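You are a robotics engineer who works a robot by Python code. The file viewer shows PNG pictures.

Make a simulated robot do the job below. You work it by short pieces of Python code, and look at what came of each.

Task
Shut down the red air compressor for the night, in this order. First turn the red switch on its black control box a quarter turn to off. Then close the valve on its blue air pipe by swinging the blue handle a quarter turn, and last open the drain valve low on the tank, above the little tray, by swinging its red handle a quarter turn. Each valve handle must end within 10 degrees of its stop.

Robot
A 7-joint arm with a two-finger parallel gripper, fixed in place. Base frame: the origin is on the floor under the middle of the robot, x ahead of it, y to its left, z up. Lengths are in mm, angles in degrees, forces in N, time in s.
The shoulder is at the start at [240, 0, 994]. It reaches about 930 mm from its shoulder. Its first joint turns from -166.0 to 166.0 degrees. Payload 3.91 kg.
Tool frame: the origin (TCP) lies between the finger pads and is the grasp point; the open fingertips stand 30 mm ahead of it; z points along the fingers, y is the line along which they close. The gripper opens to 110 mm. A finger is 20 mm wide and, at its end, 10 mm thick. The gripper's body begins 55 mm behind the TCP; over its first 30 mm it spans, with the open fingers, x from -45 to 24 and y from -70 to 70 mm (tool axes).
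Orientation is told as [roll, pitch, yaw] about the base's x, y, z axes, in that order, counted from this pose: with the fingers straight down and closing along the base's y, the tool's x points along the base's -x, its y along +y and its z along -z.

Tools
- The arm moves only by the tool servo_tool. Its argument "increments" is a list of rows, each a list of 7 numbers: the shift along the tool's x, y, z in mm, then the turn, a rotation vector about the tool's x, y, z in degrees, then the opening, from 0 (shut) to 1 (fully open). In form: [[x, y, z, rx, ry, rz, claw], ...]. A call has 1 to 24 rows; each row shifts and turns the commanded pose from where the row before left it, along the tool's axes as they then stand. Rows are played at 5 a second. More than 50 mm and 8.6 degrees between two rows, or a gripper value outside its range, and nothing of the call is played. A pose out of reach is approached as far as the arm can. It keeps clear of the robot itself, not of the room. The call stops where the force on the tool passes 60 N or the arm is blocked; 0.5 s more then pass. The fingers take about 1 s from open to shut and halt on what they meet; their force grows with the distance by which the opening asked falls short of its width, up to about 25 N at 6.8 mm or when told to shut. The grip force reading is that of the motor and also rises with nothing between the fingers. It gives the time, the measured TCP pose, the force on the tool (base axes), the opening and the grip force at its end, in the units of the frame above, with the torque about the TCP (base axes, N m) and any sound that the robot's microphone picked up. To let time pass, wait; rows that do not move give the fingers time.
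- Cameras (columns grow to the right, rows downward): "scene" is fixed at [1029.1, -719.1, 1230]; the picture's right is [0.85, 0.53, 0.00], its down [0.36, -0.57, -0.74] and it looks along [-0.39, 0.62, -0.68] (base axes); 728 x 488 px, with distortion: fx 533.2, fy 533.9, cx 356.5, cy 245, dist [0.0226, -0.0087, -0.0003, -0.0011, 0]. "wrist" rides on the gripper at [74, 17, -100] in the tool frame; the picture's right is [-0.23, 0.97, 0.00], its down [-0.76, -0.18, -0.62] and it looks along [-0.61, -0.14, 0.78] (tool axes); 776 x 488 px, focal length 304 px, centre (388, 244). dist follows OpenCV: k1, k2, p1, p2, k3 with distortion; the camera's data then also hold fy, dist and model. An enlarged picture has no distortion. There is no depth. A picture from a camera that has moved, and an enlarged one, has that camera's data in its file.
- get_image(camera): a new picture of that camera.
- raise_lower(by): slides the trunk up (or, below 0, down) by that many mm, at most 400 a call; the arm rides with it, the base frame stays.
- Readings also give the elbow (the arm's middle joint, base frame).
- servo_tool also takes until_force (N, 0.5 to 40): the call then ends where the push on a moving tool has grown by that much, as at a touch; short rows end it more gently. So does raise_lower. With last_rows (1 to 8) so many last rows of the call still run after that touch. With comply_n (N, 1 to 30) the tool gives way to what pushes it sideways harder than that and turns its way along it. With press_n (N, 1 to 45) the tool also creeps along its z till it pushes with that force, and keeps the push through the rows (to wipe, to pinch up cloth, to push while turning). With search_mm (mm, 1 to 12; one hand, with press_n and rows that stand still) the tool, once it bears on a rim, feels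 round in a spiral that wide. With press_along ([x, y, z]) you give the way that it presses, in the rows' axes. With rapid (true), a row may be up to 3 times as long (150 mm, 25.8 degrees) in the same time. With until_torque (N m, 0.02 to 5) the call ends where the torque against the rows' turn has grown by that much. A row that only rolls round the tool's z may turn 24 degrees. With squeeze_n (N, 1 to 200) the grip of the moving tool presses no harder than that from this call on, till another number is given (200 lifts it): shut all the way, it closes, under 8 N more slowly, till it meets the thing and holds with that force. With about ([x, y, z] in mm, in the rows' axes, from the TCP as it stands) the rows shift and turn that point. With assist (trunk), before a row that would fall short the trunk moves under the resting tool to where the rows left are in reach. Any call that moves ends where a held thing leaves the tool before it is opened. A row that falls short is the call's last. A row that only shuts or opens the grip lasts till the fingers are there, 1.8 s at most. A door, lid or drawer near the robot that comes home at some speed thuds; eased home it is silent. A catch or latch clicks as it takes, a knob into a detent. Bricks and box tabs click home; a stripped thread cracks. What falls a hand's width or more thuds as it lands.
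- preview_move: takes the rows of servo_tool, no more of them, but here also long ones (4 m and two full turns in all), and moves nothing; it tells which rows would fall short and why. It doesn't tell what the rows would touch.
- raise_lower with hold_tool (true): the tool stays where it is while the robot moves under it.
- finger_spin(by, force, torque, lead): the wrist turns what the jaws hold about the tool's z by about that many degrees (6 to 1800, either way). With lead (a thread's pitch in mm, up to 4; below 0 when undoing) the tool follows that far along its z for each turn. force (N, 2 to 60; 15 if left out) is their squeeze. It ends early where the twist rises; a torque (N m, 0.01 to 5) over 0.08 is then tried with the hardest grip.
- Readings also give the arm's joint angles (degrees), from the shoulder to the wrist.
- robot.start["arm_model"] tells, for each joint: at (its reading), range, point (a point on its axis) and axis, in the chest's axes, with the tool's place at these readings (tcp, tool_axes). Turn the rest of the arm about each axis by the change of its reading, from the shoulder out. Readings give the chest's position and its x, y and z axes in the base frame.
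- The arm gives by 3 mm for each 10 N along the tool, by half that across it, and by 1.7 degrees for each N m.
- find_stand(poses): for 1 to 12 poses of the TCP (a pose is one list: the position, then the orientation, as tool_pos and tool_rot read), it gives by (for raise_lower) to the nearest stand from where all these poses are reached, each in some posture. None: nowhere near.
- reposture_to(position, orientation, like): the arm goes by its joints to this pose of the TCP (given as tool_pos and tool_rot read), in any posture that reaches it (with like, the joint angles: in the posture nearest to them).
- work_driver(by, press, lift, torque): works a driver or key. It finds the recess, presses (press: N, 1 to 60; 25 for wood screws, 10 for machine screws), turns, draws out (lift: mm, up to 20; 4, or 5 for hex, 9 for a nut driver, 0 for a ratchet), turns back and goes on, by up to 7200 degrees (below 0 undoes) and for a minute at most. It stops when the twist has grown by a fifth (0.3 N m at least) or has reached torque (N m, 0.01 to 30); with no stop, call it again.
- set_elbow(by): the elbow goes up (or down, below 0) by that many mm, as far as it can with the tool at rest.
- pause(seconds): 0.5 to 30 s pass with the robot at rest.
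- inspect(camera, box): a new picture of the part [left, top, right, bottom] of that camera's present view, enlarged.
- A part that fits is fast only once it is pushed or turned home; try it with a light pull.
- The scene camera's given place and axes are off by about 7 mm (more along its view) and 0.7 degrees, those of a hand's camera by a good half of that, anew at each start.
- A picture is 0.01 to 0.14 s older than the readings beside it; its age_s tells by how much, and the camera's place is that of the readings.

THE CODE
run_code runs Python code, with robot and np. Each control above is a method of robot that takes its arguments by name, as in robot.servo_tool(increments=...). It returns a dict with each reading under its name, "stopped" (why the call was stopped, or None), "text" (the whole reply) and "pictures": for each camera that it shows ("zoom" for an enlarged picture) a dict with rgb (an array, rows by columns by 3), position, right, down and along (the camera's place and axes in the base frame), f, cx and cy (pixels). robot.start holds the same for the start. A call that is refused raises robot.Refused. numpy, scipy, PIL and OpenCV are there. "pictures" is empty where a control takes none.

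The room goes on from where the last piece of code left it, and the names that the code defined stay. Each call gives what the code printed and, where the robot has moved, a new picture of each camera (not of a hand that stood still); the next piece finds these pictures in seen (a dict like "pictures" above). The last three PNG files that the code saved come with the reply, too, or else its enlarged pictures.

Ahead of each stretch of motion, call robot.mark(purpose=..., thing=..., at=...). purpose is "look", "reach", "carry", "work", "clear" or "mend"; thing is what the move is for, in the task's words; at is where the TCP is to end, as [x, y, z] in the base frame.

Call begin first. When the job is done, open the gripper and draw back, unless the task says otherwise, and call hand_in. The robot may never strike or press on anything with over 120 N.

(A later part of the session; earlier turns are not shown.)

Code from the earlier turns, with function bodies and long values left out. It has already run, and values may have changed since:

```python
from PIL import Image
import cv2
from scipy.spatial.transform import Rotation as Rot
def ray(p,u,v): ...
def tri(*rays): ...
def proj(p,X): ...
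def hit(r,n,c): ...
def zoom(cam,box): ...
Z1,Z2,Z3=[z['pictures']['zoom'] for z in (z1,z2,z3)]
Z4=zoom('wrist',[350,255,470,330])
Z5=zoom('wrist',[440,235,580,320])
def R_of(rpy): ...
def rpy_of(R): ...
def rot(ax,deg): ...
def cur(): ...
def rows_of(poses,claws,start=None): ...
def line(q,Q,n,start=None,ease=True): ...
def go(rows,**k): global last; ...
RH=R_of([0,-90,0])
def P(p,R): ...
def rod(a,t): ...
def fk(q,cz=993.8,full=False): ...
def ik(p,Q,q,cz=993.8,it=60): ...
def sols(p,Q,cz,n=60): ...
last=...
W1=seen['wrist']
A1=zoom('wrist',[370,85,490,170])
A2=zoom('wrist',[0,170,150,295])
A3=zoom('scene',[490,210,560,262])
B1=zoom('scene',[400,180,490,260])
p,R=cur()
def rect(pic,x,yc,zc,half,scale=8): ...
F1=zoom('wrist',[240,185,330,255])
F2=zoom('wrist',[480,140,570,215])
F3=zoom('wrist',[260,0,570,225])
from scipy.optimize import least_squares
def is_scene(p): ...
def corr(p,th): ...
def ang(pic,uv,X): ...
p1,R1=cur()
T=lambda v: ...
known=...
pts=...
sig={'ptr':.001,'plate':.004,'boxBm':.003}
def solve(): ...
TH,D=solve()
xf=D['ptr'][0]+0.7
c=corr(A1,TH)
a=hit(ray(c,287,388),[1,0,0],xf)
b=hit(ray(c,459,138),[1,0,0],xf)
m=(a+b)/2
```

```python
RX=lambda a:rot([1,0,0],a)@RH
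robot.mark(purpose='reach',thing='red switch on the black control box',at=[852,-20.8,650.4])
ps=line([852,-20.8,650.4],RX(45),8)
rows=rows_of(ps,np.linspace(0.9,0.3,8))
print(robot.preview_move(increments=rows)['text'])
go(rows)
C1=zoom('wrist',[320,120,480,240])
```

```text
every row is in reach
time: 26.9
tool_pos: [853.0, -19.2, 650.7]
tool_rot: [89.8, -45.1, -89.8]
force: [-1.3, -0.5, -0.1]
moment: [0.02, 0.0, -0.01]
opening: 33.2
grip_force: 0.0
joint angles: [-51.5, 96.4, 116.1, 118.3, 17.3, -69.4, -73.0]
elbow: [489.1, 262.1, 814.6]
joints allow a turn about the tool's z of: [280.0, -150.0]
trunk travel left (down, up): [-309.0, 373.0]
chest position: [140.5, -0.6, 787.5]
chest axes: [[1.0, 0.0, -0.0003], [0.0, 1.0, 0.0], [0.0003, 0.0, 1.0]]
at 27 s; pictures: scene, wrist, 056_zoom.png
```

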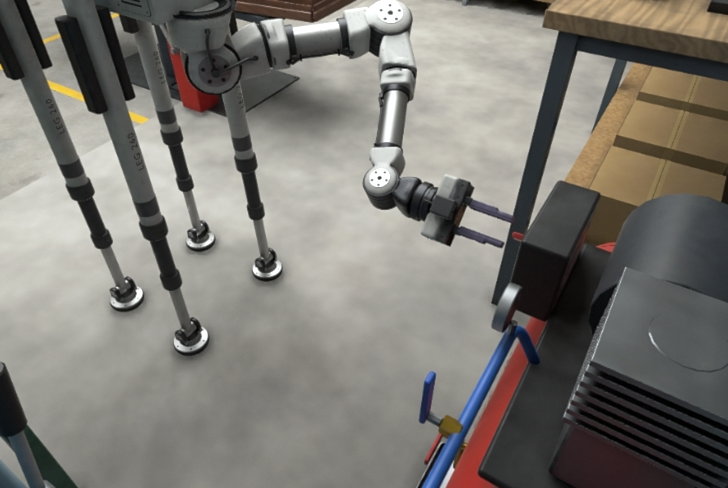

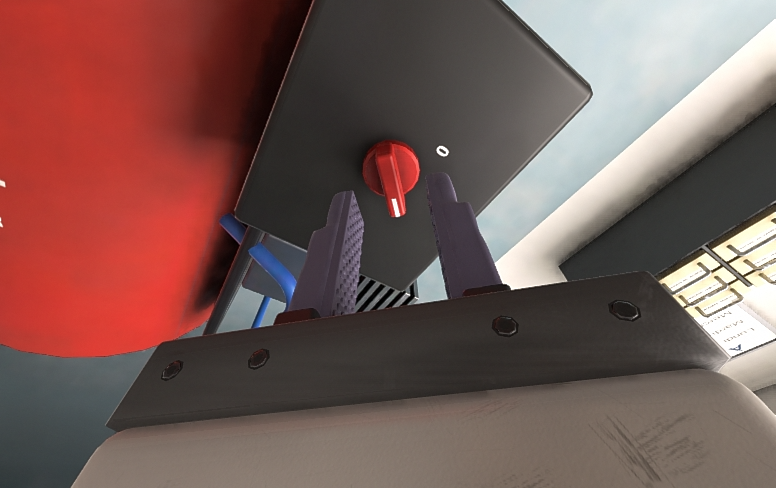

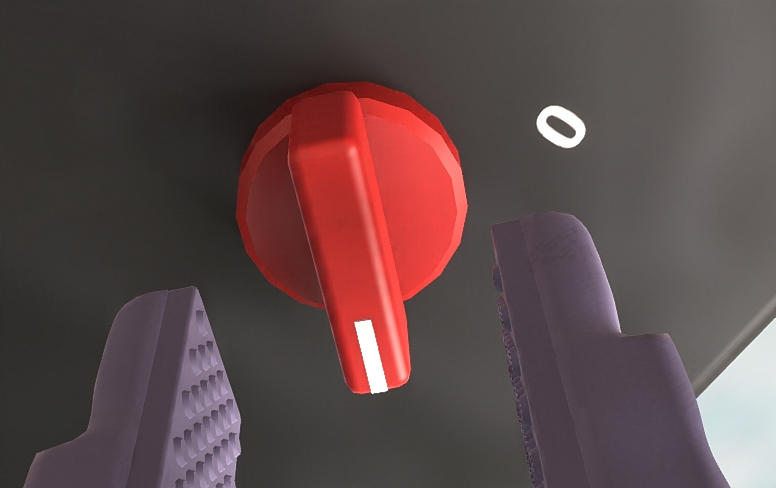

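```python
W2=seen['wrist']
p2,R2=cur()
known+=[(C1,(197,285),p2+R2@np.array([10,-16.6,30]),.004),(C1,(491,223),p2+R2@np.array([10,16.6,30]),.004)]
pts['ptr'].append((C1,(379,391)))
pts['ptr2']=[(A1,(340,312)),(C1,(363,322))]
pts['zero']=[(A1,(537,306)),(C1,(561,127))]
pts['tail']=[(A1,(459,138)),(C1,(322,151))]
pts['boxTp'].append((W2,(592,94)))
pts['boxBm'].append((W2,(235,217)))
TH,D=solve()
for pic,uv in ((A1,(354,212)),(C1,(352,200))): print(hit(ray(corr(pic,TH),*uv),[1,0,0],D['zero'][0]-4))
print('bar root',tri(ray(corr(A1,TH),437,95),ray(corr(C1,TH),325,93)))
print((D['ptr']+D['tail'])/2)
```

```text
[ 3.07 -4.63  2.72  0.1  -0.3  -0.07 -2.82 -0.51 -3.27  0.24  0.31 -0.14] 25.051601598283902
ptr [892.5  -30.61 661.13]
boxTm [ 923.15 -105.18  715.98]
boxTp [922.42  70.   716.35]
boxBm [ 922.81 -105.37  580.18]
plate [ 995.02 -387.91  586.11]
bluB [ 914.98 -390.81  647.73]
bluT [ 914.8  -390.81  732.14]
drT [ 877.43 -221.29  182.61]
ptr2 [892.32 -22.63 653.35]
zero [921.35   5.09 669.36]
tail [892.78  -5.92 636.67]
[917.35 -17.96 649.9 ]
[917.35 -18.5  649.2 ]
bar root (array([912.53,  -5.89, 636.79]), [0.0, 0.0])
[892.64 -18.27 648.9 ]
at 27 s; pictures: none, as the robot has not moved
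```

```python
K=np.array([877,-18.3,649.2])
robot.mark(purpose='reach',thing='red switch on the black control box',at=K.tolist())
rows=rows_of(line(K,RX(45),3),0.3)+[[0,0,0,0,0,0,0]]
go(rows)
```

```text
time: 28.8
tool_pos: [876.1, -19.1, 647.8]
tool_rot: [90.4, -45.0, -90.3]
force: [-0.2, -0.6, 0.5]
moment: [-0.06, 0.01, -0.06]
opening: 8.8
grip_force: 24.8
joint angles: [-49.9, 95.3, 115.5, 113.4, 17.8, -66.4, -73.1]
elbow: [496.9, 253.7, 803.8]
joints allow a turn about the tool's z of: [280.0, -170.0]
trunk travel left (down, up): [-303.0, 379.0]
chest position: [140.3, -0.6, 787.5]
chest axes: [[1.0, 0.0, 0.0], [0.0, 1.0, 0.0], [0.0, 0.0, 1.0]]
at 29 s; pictures: scene, wrist
```

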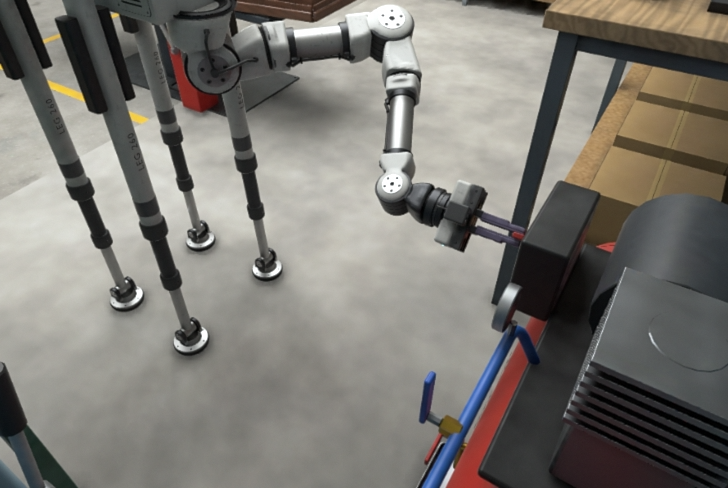

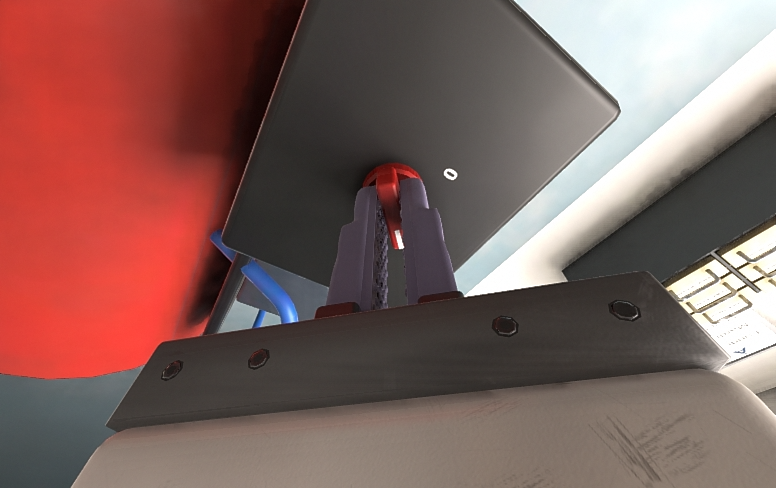

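```python
robot.mark(purpose='work',thing='red switch on the black control box',at=K.tolist())
steps=[4,8,10,10,10,10,10,9,8,5,4,2];print(sum(steps))
go([[0,0,0,0,0,-a,0] for a in steps],until_torque=1.0)
```

```text
90
time: 31.5
tool_pos: [876.8, -21.3, 649.0]
tool_rot: [-90.0, -45.0, 89.8]
force: [2.9, -4.6, 0.8]
moment: [0.22, 0.1, 0.07]
opening: 8.8
grip_force: 25.0
joint angles: [-58.6, 60.9, 93.1, 113.4, 21.8, -53.7, -124.4]
elbow: [434.1, 251.3, 612.5]
joints allow a turn about the tool's z of: [360.0, -80.0]
trunk travel left (down, up): [-303.0, 379.0]
chest position: [140.4, -0.7, 787.7]
chest axes: [[1.0, 0.0, -0.0002], [0.0, 1.0, 0.0002], [0.0002, -0.0002, 1.0]]
heard: click
at 31 s; pictures: scene, wrist
```

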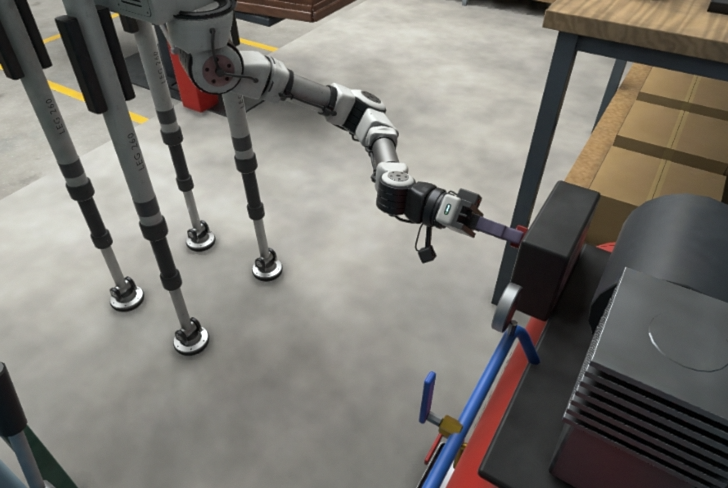

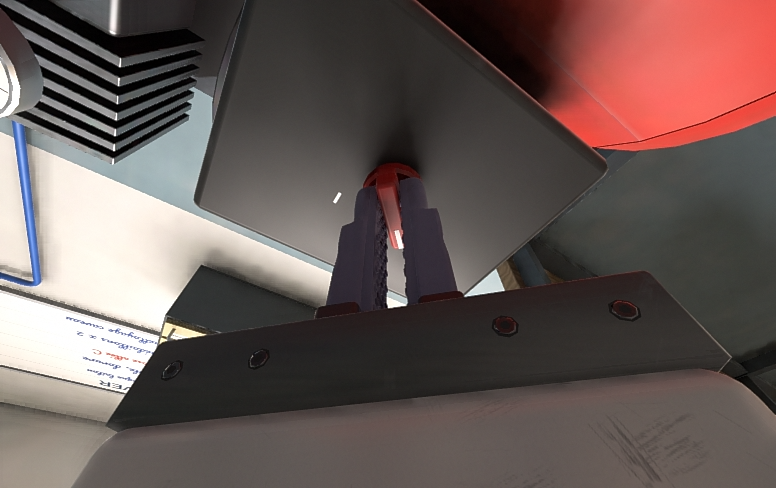

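```python
def bez(ctrl,n,ease=True):
    ctrl=np.array(ctrl,float);from math import comb
    k=len(ctrl)-1;t=np.linspace(0,1,400)
    B=sum(comb(k,i)*((1-t)**(k-i)*t**i)[:,None]*ctrl[i] for i in range(k+1))
    L=np.r_[0,np.cumsum(np.linalg.norm(np.diff(B,axis=0),axis=1))]
    w=np.ones(n)
    if ease: w[0]=w[-1]=0.35;w[1]=w[-2]=0.6;w[2]=w[-3]=0.85
    a=np.clip(np.cumsum(w)/w.sum(),0,1)
    return np.array([np.interp(a*L[-1],L,B[:,i]) for i in range(3)]).T,a
cmd=(np.array([876.3,-20,649.]),RX(-45))
robot.mark(purpose='clear',thing='red switch on the black control box',at=[850,-20,649])
ps=[cmd,(np.array([866,-20,649.]),RX(-45)),(np.array([850,-20,649.]),RX(-45))]
rowsA=rows_of(ps,0.3,cmd)
cm2=ps[-1]
PP,a=bez([cm2[0],[800,-40,655],[800,-391,714],[865,-391,714]],14)
ps2=[(p,RX(-45+45*t)) for p,t in zip(PP,a)]
rowsB=rows_of(ps2,np.linspace(0.3,0.42,14),cm2)
print(robot.preview_move(increments=rowsA+rowsB)['text'])
go(rowsA)
G0=zoom('wrist',[310,110,480,240])
robot.mark(purpose='reach',thing='blue handle of the air pipe valve',at=[865,-391,714])
go(rowsB);cmd=ps2[-1]
G1=zoom('wrist',[280,40,500,250])
```

```text
every row is in reach
time: 33.4
tool_pos: [849.7, -19.0, 650.0]
tool_rot: [-90.0, -45.0, 89.8]
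force: [0.0, -0.2, 0.0]
moment: [0.0, 0.02, 0.01]
opening: 32.8
grip_force: 0.1
joint angles: [-62.3, 59.8, 95.2, 118.5, 22.3, -55.5, -123.0]
elbow: [416.1, 259.4, 605.7]
joints allow a turn about the tool's z of: [360.0, -60.0]
trunk travel left (down, up): [-303.0, 379.0]
chest position: [140.3, -0.6, 787.8]
chest axes: [[1.0, 0.0, -0.0001], [0.0, 1.0, 0.0], [0.0001, 0.0, 1.0]]
time: 36.7
tool_pos: [864.8, -389.5, 715.8]
tool_rot: [-148.2, -89.7, 148.2]
force: [0.2, -0.4, -0.6]
moment: [0.02, 0.01, -0.02]
opening: 46.7
grip_force: 0.1
joint angles: [-0.2, 77.3, 87.2, 85.3, 13.1, -84.4, -88.5]
elbow: [589.9, -33.1, 711.2]
joints allow a turn about the tool's z of: [300.0, -110.0]
trunk travel left (down, up): [-303.0, 379.0]
chest position: [140.3, -0.6, 787.6]
chest axes: [[1.0, 0.0, 0.0], [0.0, 1.0, 0.0], [0.0, 0.0, 1.0]]
at 37 s; pictures: scene, wrist, 064_zoom.png, 066_zoom.png
```

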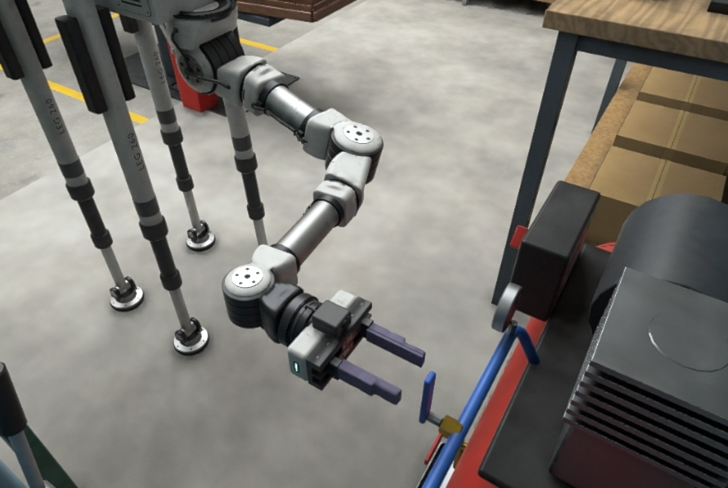

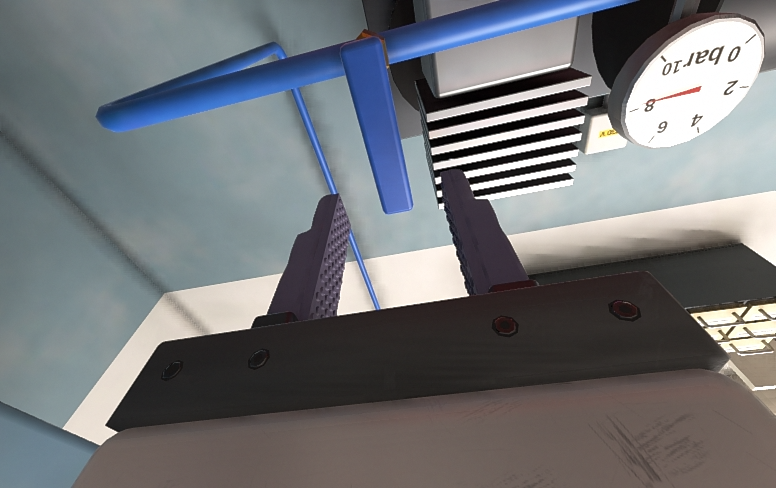

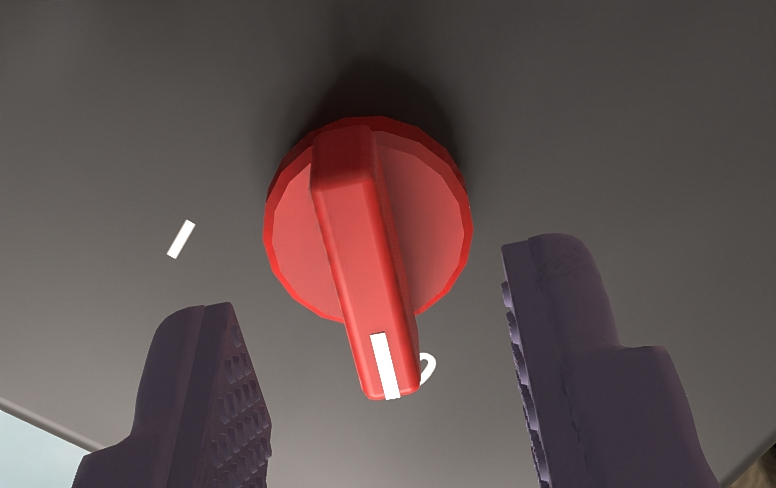

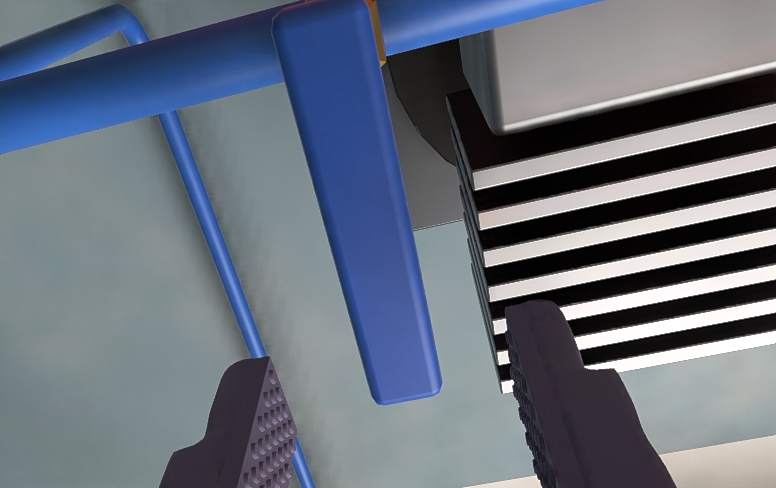

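```python
W3=seen['wrist']
G2=zoom('wrist',[310,10,430,90])
G3=zoom('scene',[340,330,480,440])
p3,R3=cur()
known+=[(G1,(270,355),p3+R3@np.array([10,-23.3,30]),.004),(G1,(504,305),p3+R3@np.array([10,23.3,30]),.004)]
pts['bluT'].append((G1,(409,399)))
pts['bluB'].append((G1,(320,6)))
TH,D=solve()
im=rect(corr(W3,TH),D['bluT'][0],-391,690,60,7).copy()
Image.fromarray(im).save('r1.png');Image.fromarray(G2['rgb']).save('g2.png');Image.fromarray(G3['rgb']).save('g3.png')
for sy in (-1,1): print(proj(corr(G3,TH),p3+R3@np.array([-10,sy*23.3,30])))
print('stem root',tri(ray(corr(A2,TH),217,158),ray(corr(Z2,TH),316,255)))
```

```text
[ 3.63 -6.53  7.57  0.   -0.28 -0.03 -3.13 -0.21 -2.64  0.25  0.46 -0.31] 33.45985985001461
ptr [892.06 -30.66 661.23]
boxTm [ 922.1  -104.63  715.85]
boxTp [921.99  69.73 715.98]
boxBm [ 921.72 -105.    581.  ]
plate [ 993.71 -386.23  587.83]
bluB [ 914.23 -388.85  649.31]
bluT [ 914.15 -389.37  733.68]
drT [ 876.94 -220.17  183.68]
ptr2 [891.84 -22.74 653.46]
zero [920.61   4.92 669.24]
tail [892.23  -6.16 636.78]
[327.15 254.29]
[415.22 120.44]
stem root (array([ 938.41, -389.21,  659.29]), [0.1, 0.1])
at 37 s; pictures: r1.png, g2.png, g3.png
```

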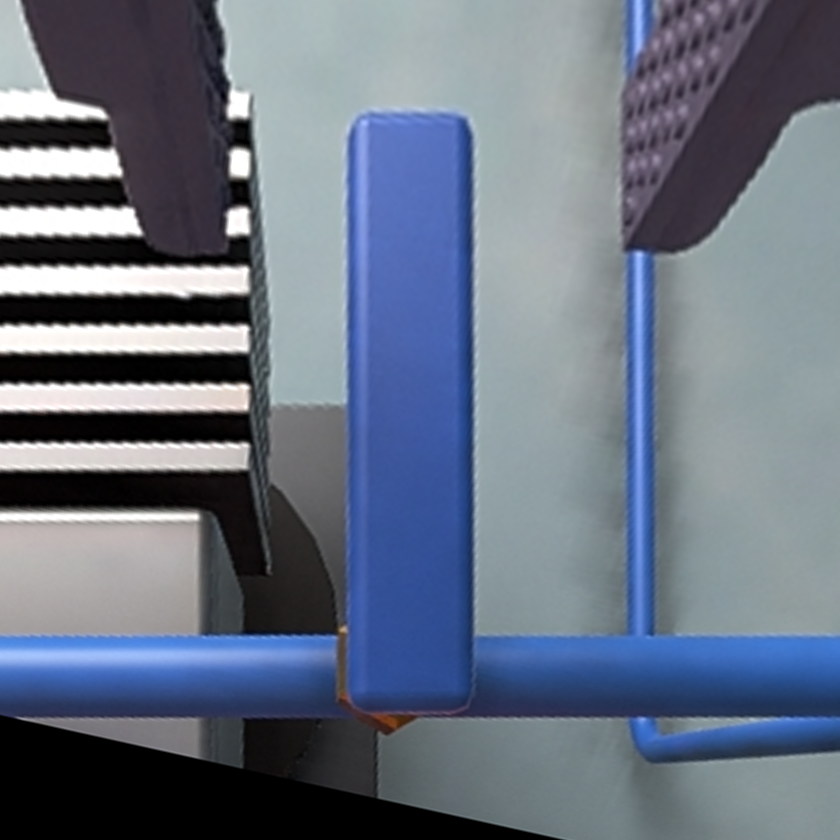

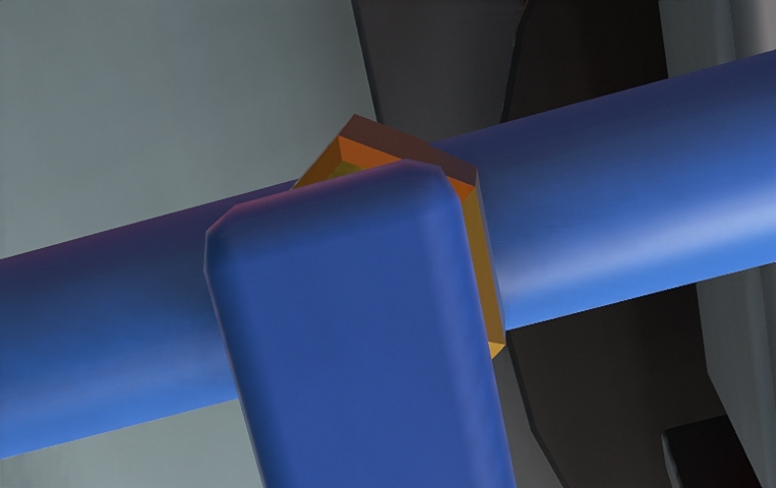

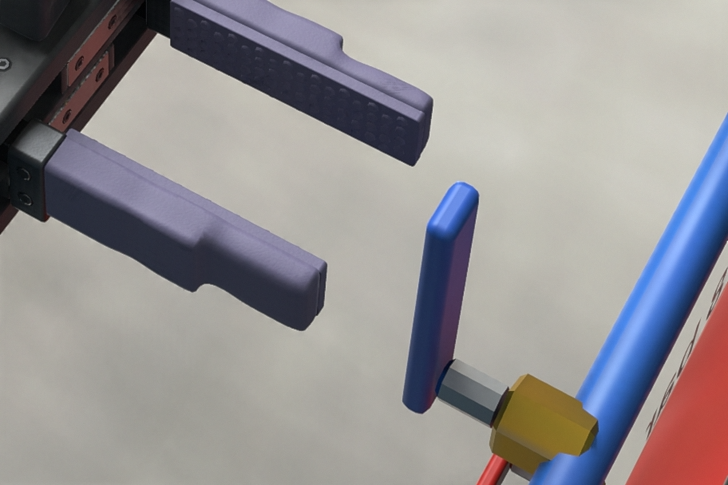

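```python
HB=np.array([906,-389.5,659.]);rB=56
gp=HB+[0,0,rB]
robot.mark(purpose='reach',thing='blue handle of the air pipe valve',at=gp.tolist())
ps=line(gp+[0,-0.3,-0.3],RX(0),4,cmd)
go(rows_of(ps,0.42,cmd)+[[0,0,0,0,0,0,0]]);cmd=ps[-1]
def arc(H,r,angs): return [(H+rot([1,0,0],a)@np.array([0,0,r]),RX(a)) for a in angs]
angs=np.cumsum([2,3,5]+[6]*12+[4,2]);print(angs)
ps=arc(HB,rB,angs)
rows=rows_of(ps,0,cmd)
pv=robot.preview_move(increments=rows)['text'];print(pv)
if 13<last['opening']<21 and np.linalg.norm(last['force'])<8 and pv.startswith('every'):
    robot.mark(purpose='work',thing='blue handle of the air pipe valve',at=ps[-1][0].tolist())
    go(rows,until_force=20);print(last['stopped'])
```

```text
time: 38.8
tool_pos: [905.0, -388.7, 714.9]
tool_rot: [-160.7, -89.6, 160.4]
force: [2.1, -4.8, 0.5]
moment: [0.09, -0.04, 0.05]
opening: 17.8
grip_force: 25.0
joint angles: [1.4, 78.2, 86.4, 77.0, 12.5, -77.7, -89.4]
elbow: [594.2, -42.6, 715.6]
joints allow a turn about the tool's z of: [300.0, -110.0]
trunk travel left (down, up): [-303.0, 379.0]
chest position: [140.3, -0.7, 787.8]
chest axes: [[1.0, 0.0, -0.0001], [0.0, 1.0, 0.0002], [0.0001, -0.0002, 1.0]]
[ 2  5 10 16 22 28 34 40 46 52 58 64 70 76 82 86 88]
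every row is in reach
time: 43.0
tool_pos: [905.4, -445.6, 661.6]
tool_rot: [90.3, -2.1, -90.2]
force: [-1.5, -1.7, 0.9]
moment: [-0.08, 0.0, -0.01]
opening: 17.9
grip_force: 25.0
joint angles: [14.4, 88.7, 110.0, 62.1, -3.6, -76.0, -20.9]
elbow: [579.5, -122.7, 770.8]
joints allow a turn about the tool's z of: [210.0, -180.0]
trunk travel left (down, up): [-303.0, 379.0]
chest position: [140.4, 0.1, 788.0]
chest axes: [[1.0, 0.0, 0.0001], [0.0, 1.0, 0.0001], [-0.0001, -0.0001, 1.0]]
None
at 43 s; pictures: scene, wrist
```

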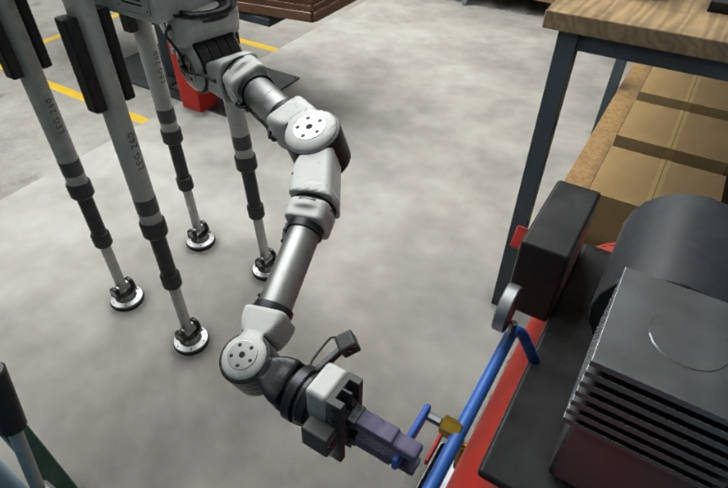

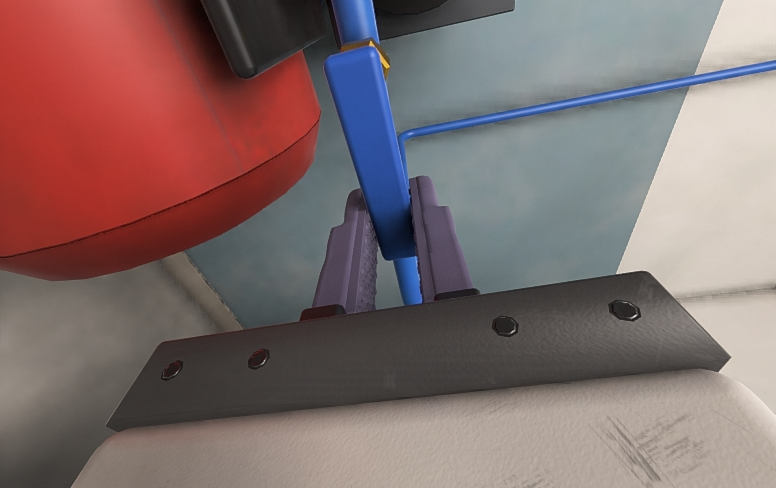

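```python
cmd=ps[-1]
ps=arc(HB,rB,[89,90,91,92,93])
robot.mark(purpose='work',thing='blue handle of the air pipe valve',at=ps[1][0].tolist())
go(rows_of(ps,0,cmd),until_force=6);print(last['stopped'])
```

```text
time: 44.8
tool_pos: [907.9, -445.4, 659.9]
tool_rot: [90.4, 1.1, -90.1]
force: [-0.1, -0.4, 2.6]
moment: [-0.25, 0.02, -0.01]
opening: 17.8
grip_force: 25.4
joint angles: [14.6, 88.7, 110.6, 61.9, -3.6, -76.0, -18.4]
elbow: [579.5, -122.7, 770.8]
joints allow a turn about the tool's z of: [210.0, -180.0]
trunk travel left (down, up): [-304.0, 378.0]
chest position: [140.3, 0.2, 788.0]
chest axes: [[1.0, 0.0, 0.0003], [0.0, 1.0, -0.0001], [-0.0003, 0.0001, 1.0]]
stopped in row 5: the force on the tool changed by as much as was asked; the commanded pose now lies on the row's line, as far along as the tool got
stopped in row 5: the force on the tool changed by as much as was asked; the commanded pose now lies on the row's line, as far along as the tool got
at 45 s; pictures: scene, wrist
```

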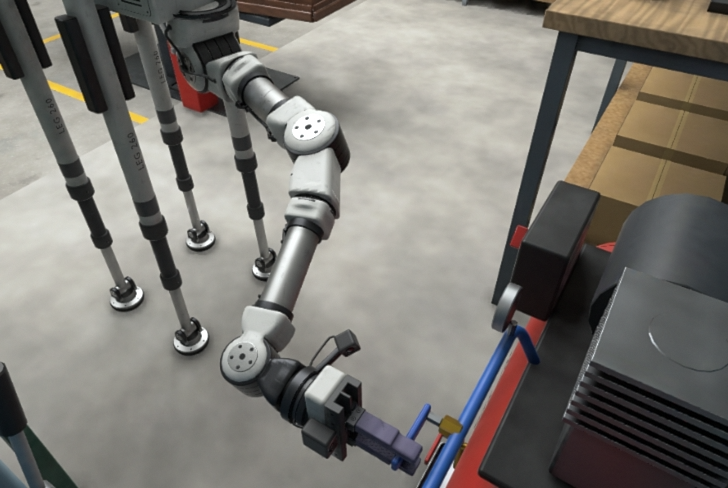

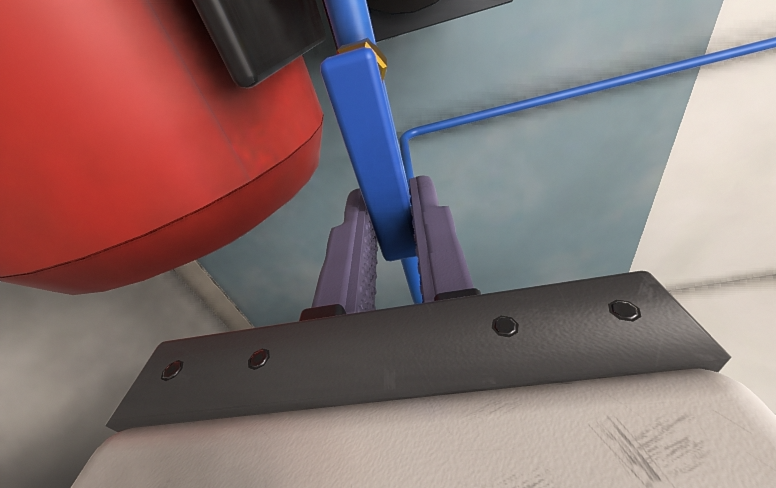

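```python
c3=corr(Z3,TH)
print('drain hub',hit(ray(c3,433,206),[0,0,1],D['drT'][2]),'end',hit(ray(c3,447,203),[0,0,1],D['drT'][2]))
cmd=cur()
p0=cmd[0]
psA=[cmd,(p0+[-12,0,0],cmd[1]),(p0+[-32,0,0],cmd[1]),(p0+[-46,0,0],RX(90))]
rowsA=rows_of(psA,0.42,cmd)
cm2=psA[-1]
E=np.array([810,-201,465.])
PP,a=bez([cm2[0],cm2[0]+[-60,10,-5],[810,-201,600],E],12)
psB=[(p,RX(90)) for p in PP]
rowsB=rows_of(psB,0.42,cm2)
test=[(np.array([868,-201,465.]),RX(90))]+arc(np.array([868,-145,465.]),56,[75,60,45,30,15,0])
pv=robot.preview_move(increments=rowsA+rowsB+rows_of(test,0.42,psB[-1]))['text'];print(pv)
if pv.startswith('every'):
    robot.mark(purpose='clear',thing='blue handle of the air pipe valve',at=cm2[0].tolist())
    go(rowsA)
    H0=robot.get_image(camera='wrist')['pictures']['wrist']
    Image.fromarray(rect(corr(H0,TH),914.2,-420,659,60,6)).save('blue_closed.png')
    robot.mark(purpose='reach',thing='red handle of the drain valve',at=[810,-201,185])
    go(rowsB)
    last=robot.raise_lower(by=-280);print(last['text'])
    cmd=(E+[0,0,-280],RX(90))
```

```text
drain hub [ 877.56 -145.08  183.68] end [ 877.54 -136.04  183.68]
every row is in reach
time: 46.5
tool_pos: [860.4, -445.2, 659.6]
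tool_rot: [89.8, 0.8, -89.7]
force: [0.3, 0.5, -0.1]
moment: [0.0, 0.01, 0.02]
opening: 45.8
grip_force: 0.0
joint angles: [12.3, 89.1, 109.3, 72.3, -3.5, -84.5, -17.8]
elbow: [583.5, -109.1, 772.3]
joints allow a turn about the tool's z of: [210.0, -190.0]
trunk travel left (down, up): [-304.0, 378.0]
chest position: [140.4, 0.1, 788.0]
chest axes: [[1.0, 0.0, 0.0], [0.0, 1.0, 0.0001], [0.0, -0.0001, 1.0]]
time: 49.4
tool_pos: [805.2, -197.8, 467.9]
tool_rot: [89.9, 0.8, -89.8]
force: [0.4, 0.2, -0.3]
moment: [0.0, -0.01, 0.01]
opening: 45.8
grip_force: 0.1
joint angles: [-18.0, 78.4, 130.7, 98.6, 20.0, -91.9, -36.1]
elbow: [579.5, 82.5, 694.6]
joints allow a turn about the tool's z of: [220.0, -170.0]
trunk travel left (down, up): [-304.0, 378.0]
chest position: [139.5, 0.9, 790.3]
chest axes: [[1.0, 0.0, 0.0001], [0.0, 1.0, 0.0], [-0.0001, 0.0, 1.0]]
time: 52.2
tool_pos: [807.5, -197.4, 286.2]
tool_rot: [89.8, 0.7, -89.8]
force: [-0.4, 0.0, -0.2]
moment: [-0.01, -0.02, 0.02]
opening: 45.8
grip_force: 0.0
joint angles: [-18.1, 78.6, 130.5, 98.7, 19.9, -91.7, -36.0]
elbow: [578.1, 81.3, 513.2]
out of reach, approached as far as the arm can: row 1 (row 1: the arm would meet the robot's body; short by 97.0 mm and 0.0 degrees)
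trunk travel left (down, up): [-121.0, 561.0]
chest position: [139.7, -0.4, 606.8]
chest axes: [[1.0, 0.0, 0.0], [0.0, 1.0, 0.0], [0.0, 0.0, 1.0]]
at 52 s; pictures: scene, wrist, blue_closed.png
```

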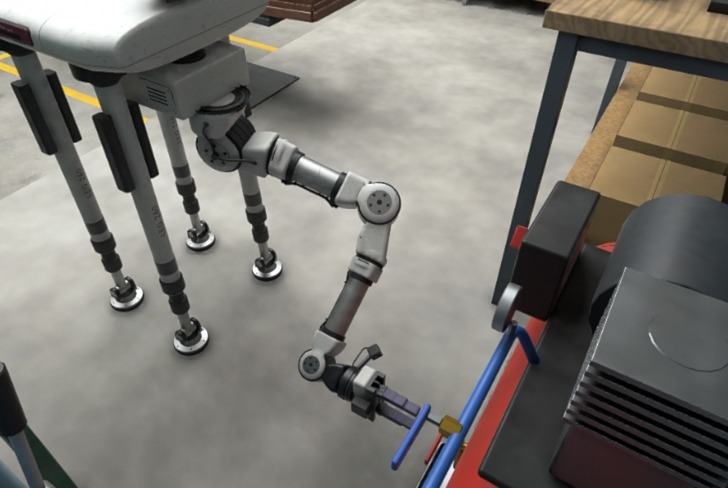

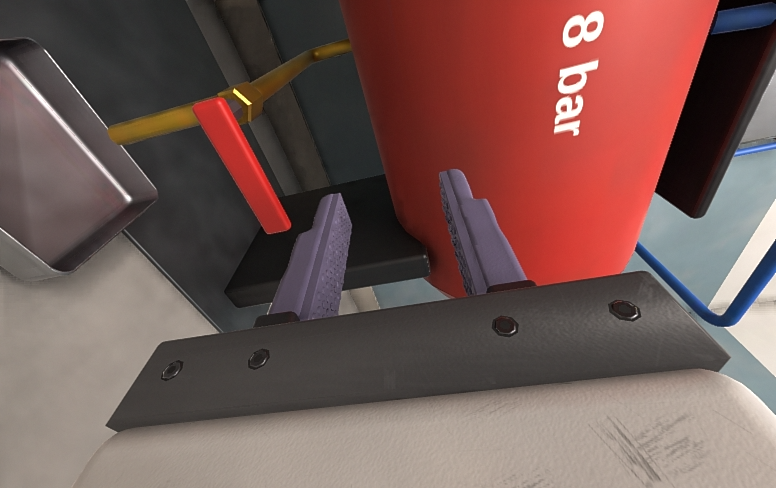

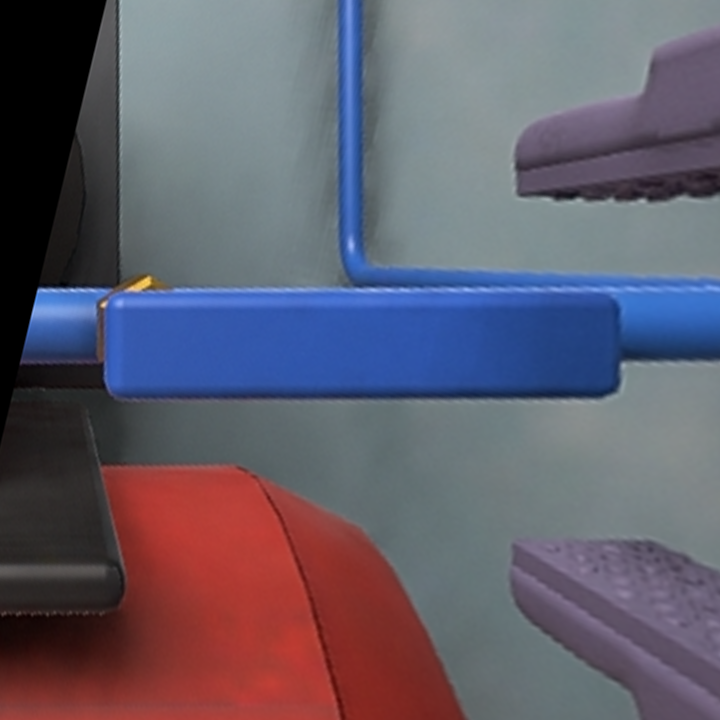

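```python
W4=seen['wrist']
J1=zoom('wrist',[150,75,330,250])
cmd=cur()
def RP(a,tilt): return rot([0,1,0],tilt)@RX(a)
ps=line([835,-201,185],RX(90),6,ease=False)+line([868,-201,185],RX(90),1,(np.array([835,-201,185.]),RX(90)))+arc(np.array([868,-145,185.]),56,[75,60,45,30,15,0])
print(robot.preview_move(increments=rows_of(ps,0.42))['text'])
```

```text
every row is in reach
at 52 s; pictures: scene, wrist, 082_zoom.png
```

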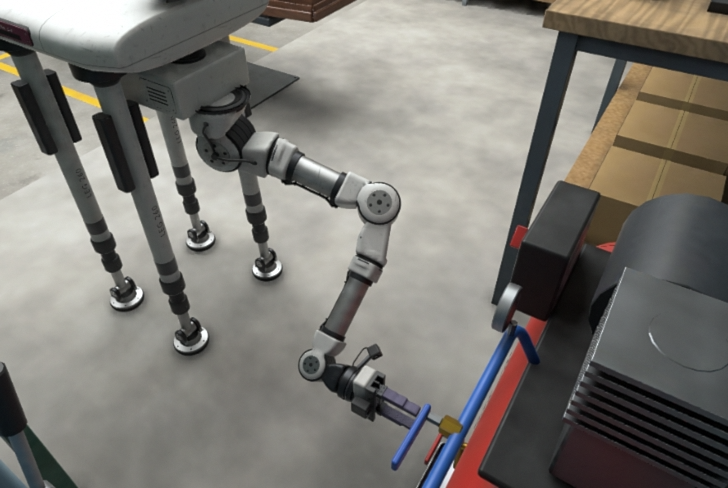

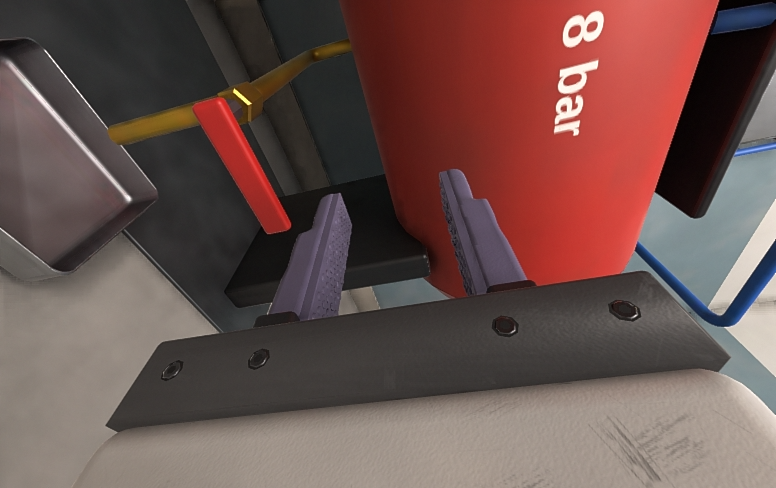

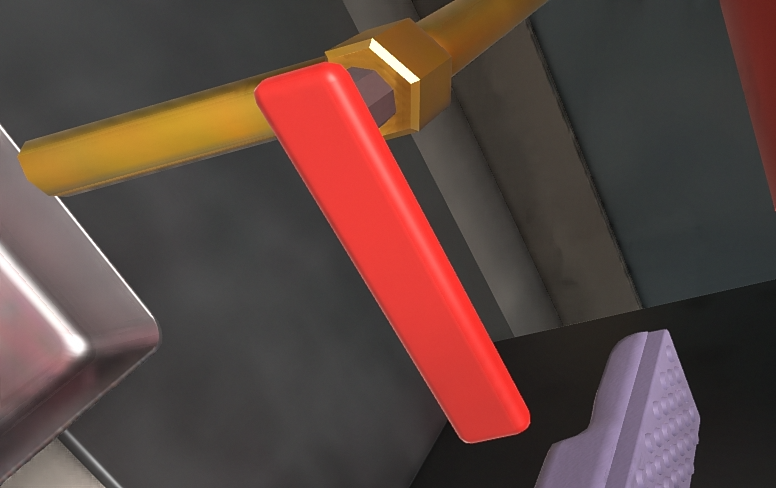

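```python
cj=corr(J1,TH)
a=tri(ray(cj,522,425),ray(c3,316,229),ray(corr(Z2,TH),261,397));b=tri(ray(cj,335,67),ray(c3,447,204))
print(a,b)
xf=(a[0][0]+b[0][0])/2-3.5
print(hit(ray(cj,492,439),[1,0,0],xf),hit(ray(cj,290,74),[1,0,0],xf))
```

```text
(array([ 875.6 , -224.52,  201.66]), [4.5, 6.5, 4.3]) (array([ 866.72, -140.15,  212.04]), [1.5, 1.5])
[ 867.66 -220.06  202.55] [ 867.66 -137.97  203.73]
at 52 s; pictures: none, as the robot has not moved
```

```python
robot.mark(purpose='reach',thing='red handle of the drain valve',at=[824,-202,201])
ps=line([824,-202,201],RX(90),6)
go(rows_of(ps,0.42));cmd=ps[-1]
J2=zoom('wrist',[270,20,490,250])
```

```text
time: 53.8
tool_pos: [823.8, -202.3, 200.6]
tool_rot: [90.2, 0.4, -90.3]
force: [0.2, 0.6, 0.7]
moment: [-0.01, 0.01, -0.03]
opening: 45.8
grip_force: 0.0
joint angles: [-15.6, 66.6, 130.0, 81.8, 28.1, -85.0, -39.7]
elbow: [556.9, 60.7, 442.3]
joints allow a turn about the tool's z of: [230.0, -10.0]
trunk travel left (down, up): [-121.0, 561.0]
chest position: [139.7, 0.6, 604.9]
chest axes: [[1.0, 0.0, 0.0001], [0.0, 1.0, 0.0], [-0.0001, 0.0, 1.0]]
at 54 s; pictures: scene, wrist, 086_zoom.png
```

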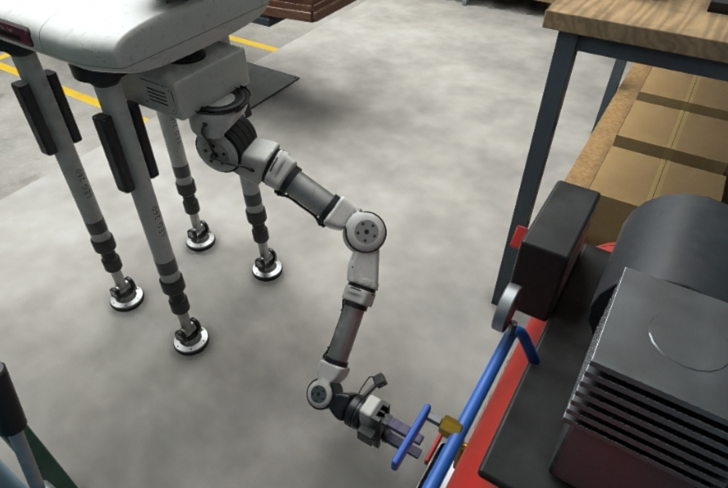

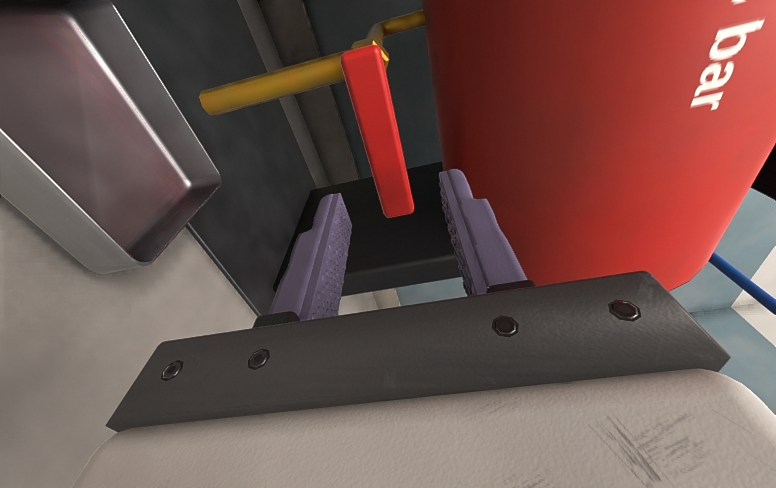

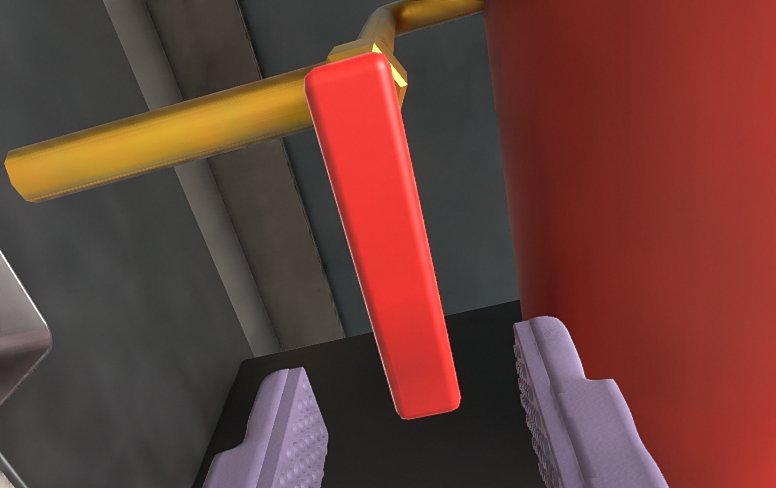

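```python
W5=seen['wrist'];ck=corr(J2,TH)
t=tri(ray(cj,490,438),ray(ck,428,413));h=tri(ray(cj,292,78),ray(ck,345,67))
print(t,h)
print('spout end',tri(ray(cj,35,172),ray(ck,18,177)))
print('hex corner',tri(ray(cj,417,80),ray(ck,404,82)))
xf=(t[0][0]+h[0][0])/2
Image.fromarray(rect(ck,xf,-180,201,60,7)).save('r1.png')
HD=np.array([863,-147,201.]);rD=56
ps=line(HD+[0,-rD,0],RX(90),4,cmd)+arc(HD,rD,90-np.r_[angs,90,93])
print(robot.preview_move(increments=rows_of(ps,0.17,cmd))['text'])
```

```text
(array([ 868.77, -219.73,  201.75]), [0.5, 0.5]) (array([ 870.05, -138.68,  202.25]), [0.2, 0.2])
spout end (array([ 910.15, -146.69,  105.45]), [0.4, 0.4])
hex corner (array([ 895.39, -147.18,  212.26]), [0.6, 0.6])
every row is in reach
at 54 s; pictures: scene, wrist, r1.png
```

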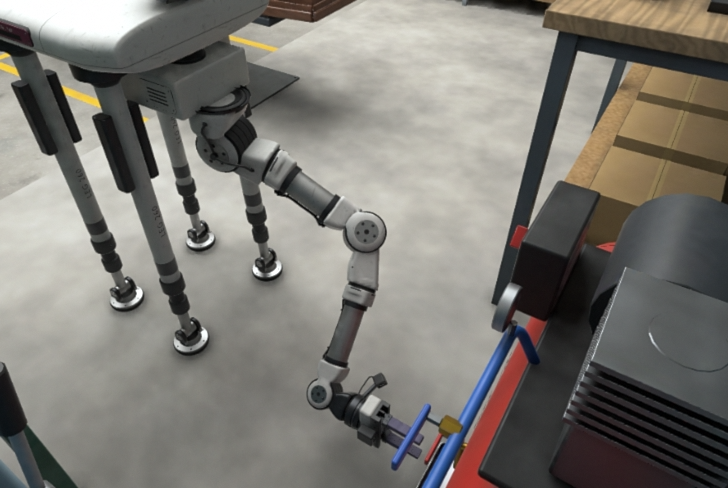

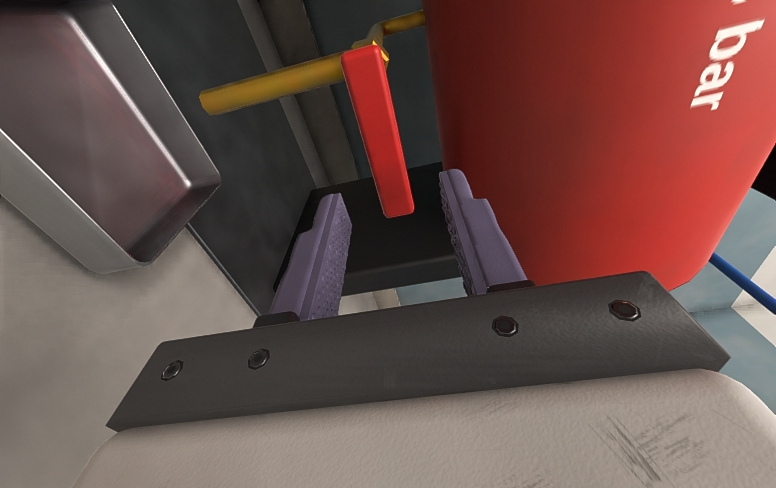

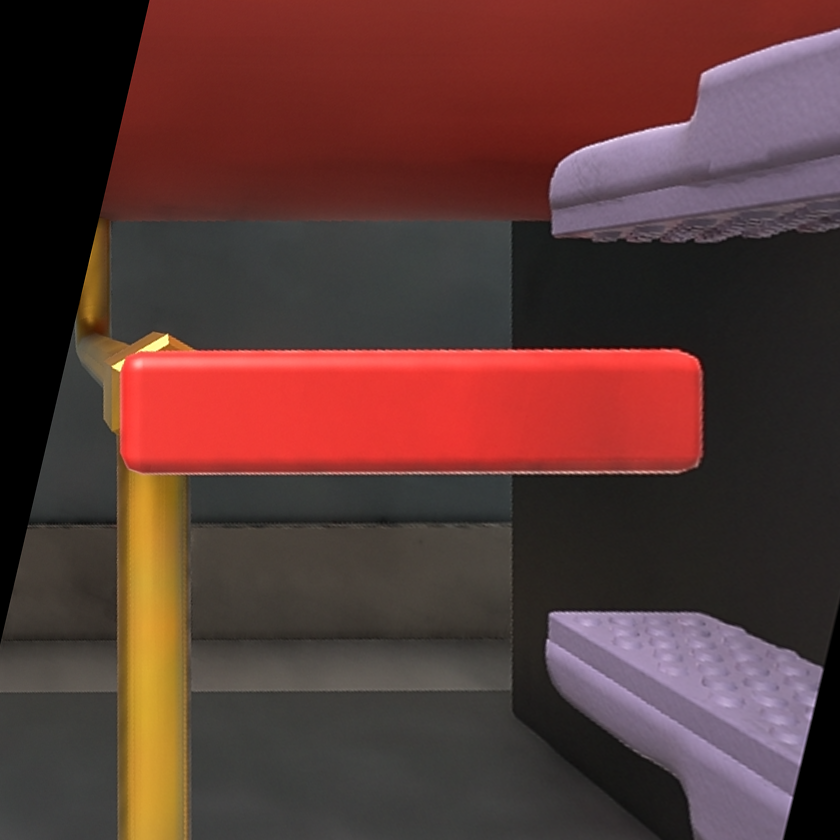

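```python
HD=np.array([862,-147.2,201.3]);rD=56
gp=HD+[0,-rD,0]
robot.mark(purpose='reach',thing='red handle of the drain valve',at=gp.tolist())
ps=line(gp,RX(90),4,cmd)
go(rows_of(ps,0.42,cmd)+[[0,0,0,0,0,0,0]]);cmd=ps[-1]
ps=arc(HD,rD,90-angs)
rows=rows_of(ps,0,cmd)
pv=robot.preview_move(increments=rows)['text'];print(pv)
if 13<last['opening']<21 and np.linalg.norm(last['force'])<8 and pv.startswith('every'):
    robot.mark(purpose='work',thing='red handle of the drain valve',at=ps[-1][0].tolist())
    go(rows,until_force=15);print(last['stopped'])
```

```text
time: 56.1
tool_pos: [862.4, -202.7, 200.6]
tool_rot: [90.1, 0.3, -90.1]
force: [0.4, -0.4, 0.4]
moment: [-0.11, -0.1, -0.14]
opening: 17.6
grip_force: 25.4
joint angles: [-13.6, 66.3, 127.6, 74.5, 27.5, -79.1, -40.9]
elbow: [558.4, 46.7, 440.6]
joints allow a turn about the tool's z of: [230.0, -10.0]
trunk travel left (down, up): [-121.0, 561.0]
chest position: [139.7, 0.6, 604.9]
chest axes: [[1.0, 0.0, 0.0], [0.0, 1.0, 0.0], [0.0, 0.0, 1.0]]
every row is in reach
time: 60.9
tool_pos: [862.3, -151.7, 252.2]
tool_rot: [84.1, -88.5, -84.2]
force: [0.7, -1.6, -5.0]
moment: [-0.07, -0.06, 0.23]
opening: 17.6
grip_force: 25.1
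joint angles: [-29.7, 65.5, 120.9, 88.0, 35.7, -74.3, -118.4]
elbow: [533.5, 131.8, 442.1]
joints allow a turn about the tool's z of: [310.0, 0.0]
trunk travel left (down, up): [-122.0, 561.0]
chest position: [140.0, -0.3, 606.7]
chest axes: [[1.0, 0.0, -0.0004], [0.0, 1.0, 0.0001], [0.0004, -0.0001, 1.0]]
stopped in row 17: the force on the tool changed by as much as was asked; the commanded pose now lies on the row's line, as far along as the tool got
stopped in row 17: the force on the tool changed by as much as was asked; the commanded pose now lies on the row's line, as far along as the tool got
at 61 s; pictures: scene, wrist
```

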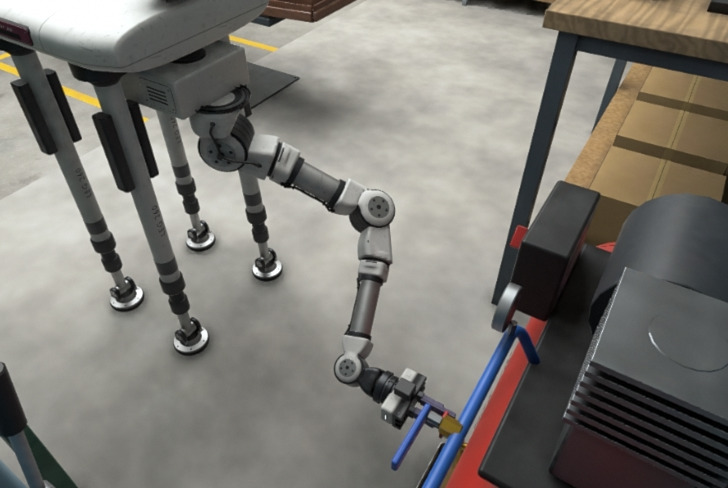

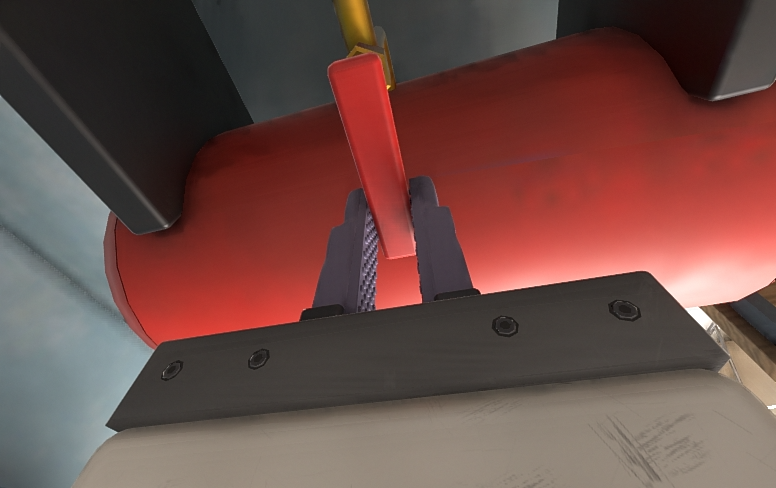

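```python
L1=zoom('wrist',[290,0,470,270])
im=rect(corr(L1,TH),871,-149,230,55,8)
Image.fromarray(im).save('r1.png')
print(cur()[1])
```

```text
[[-0.    0.    1.  ]
 [ 0.03  1.   -0.  ]
 [-1.    0.03 -0.  ]]
at 61 s; pictures: r1.png
```

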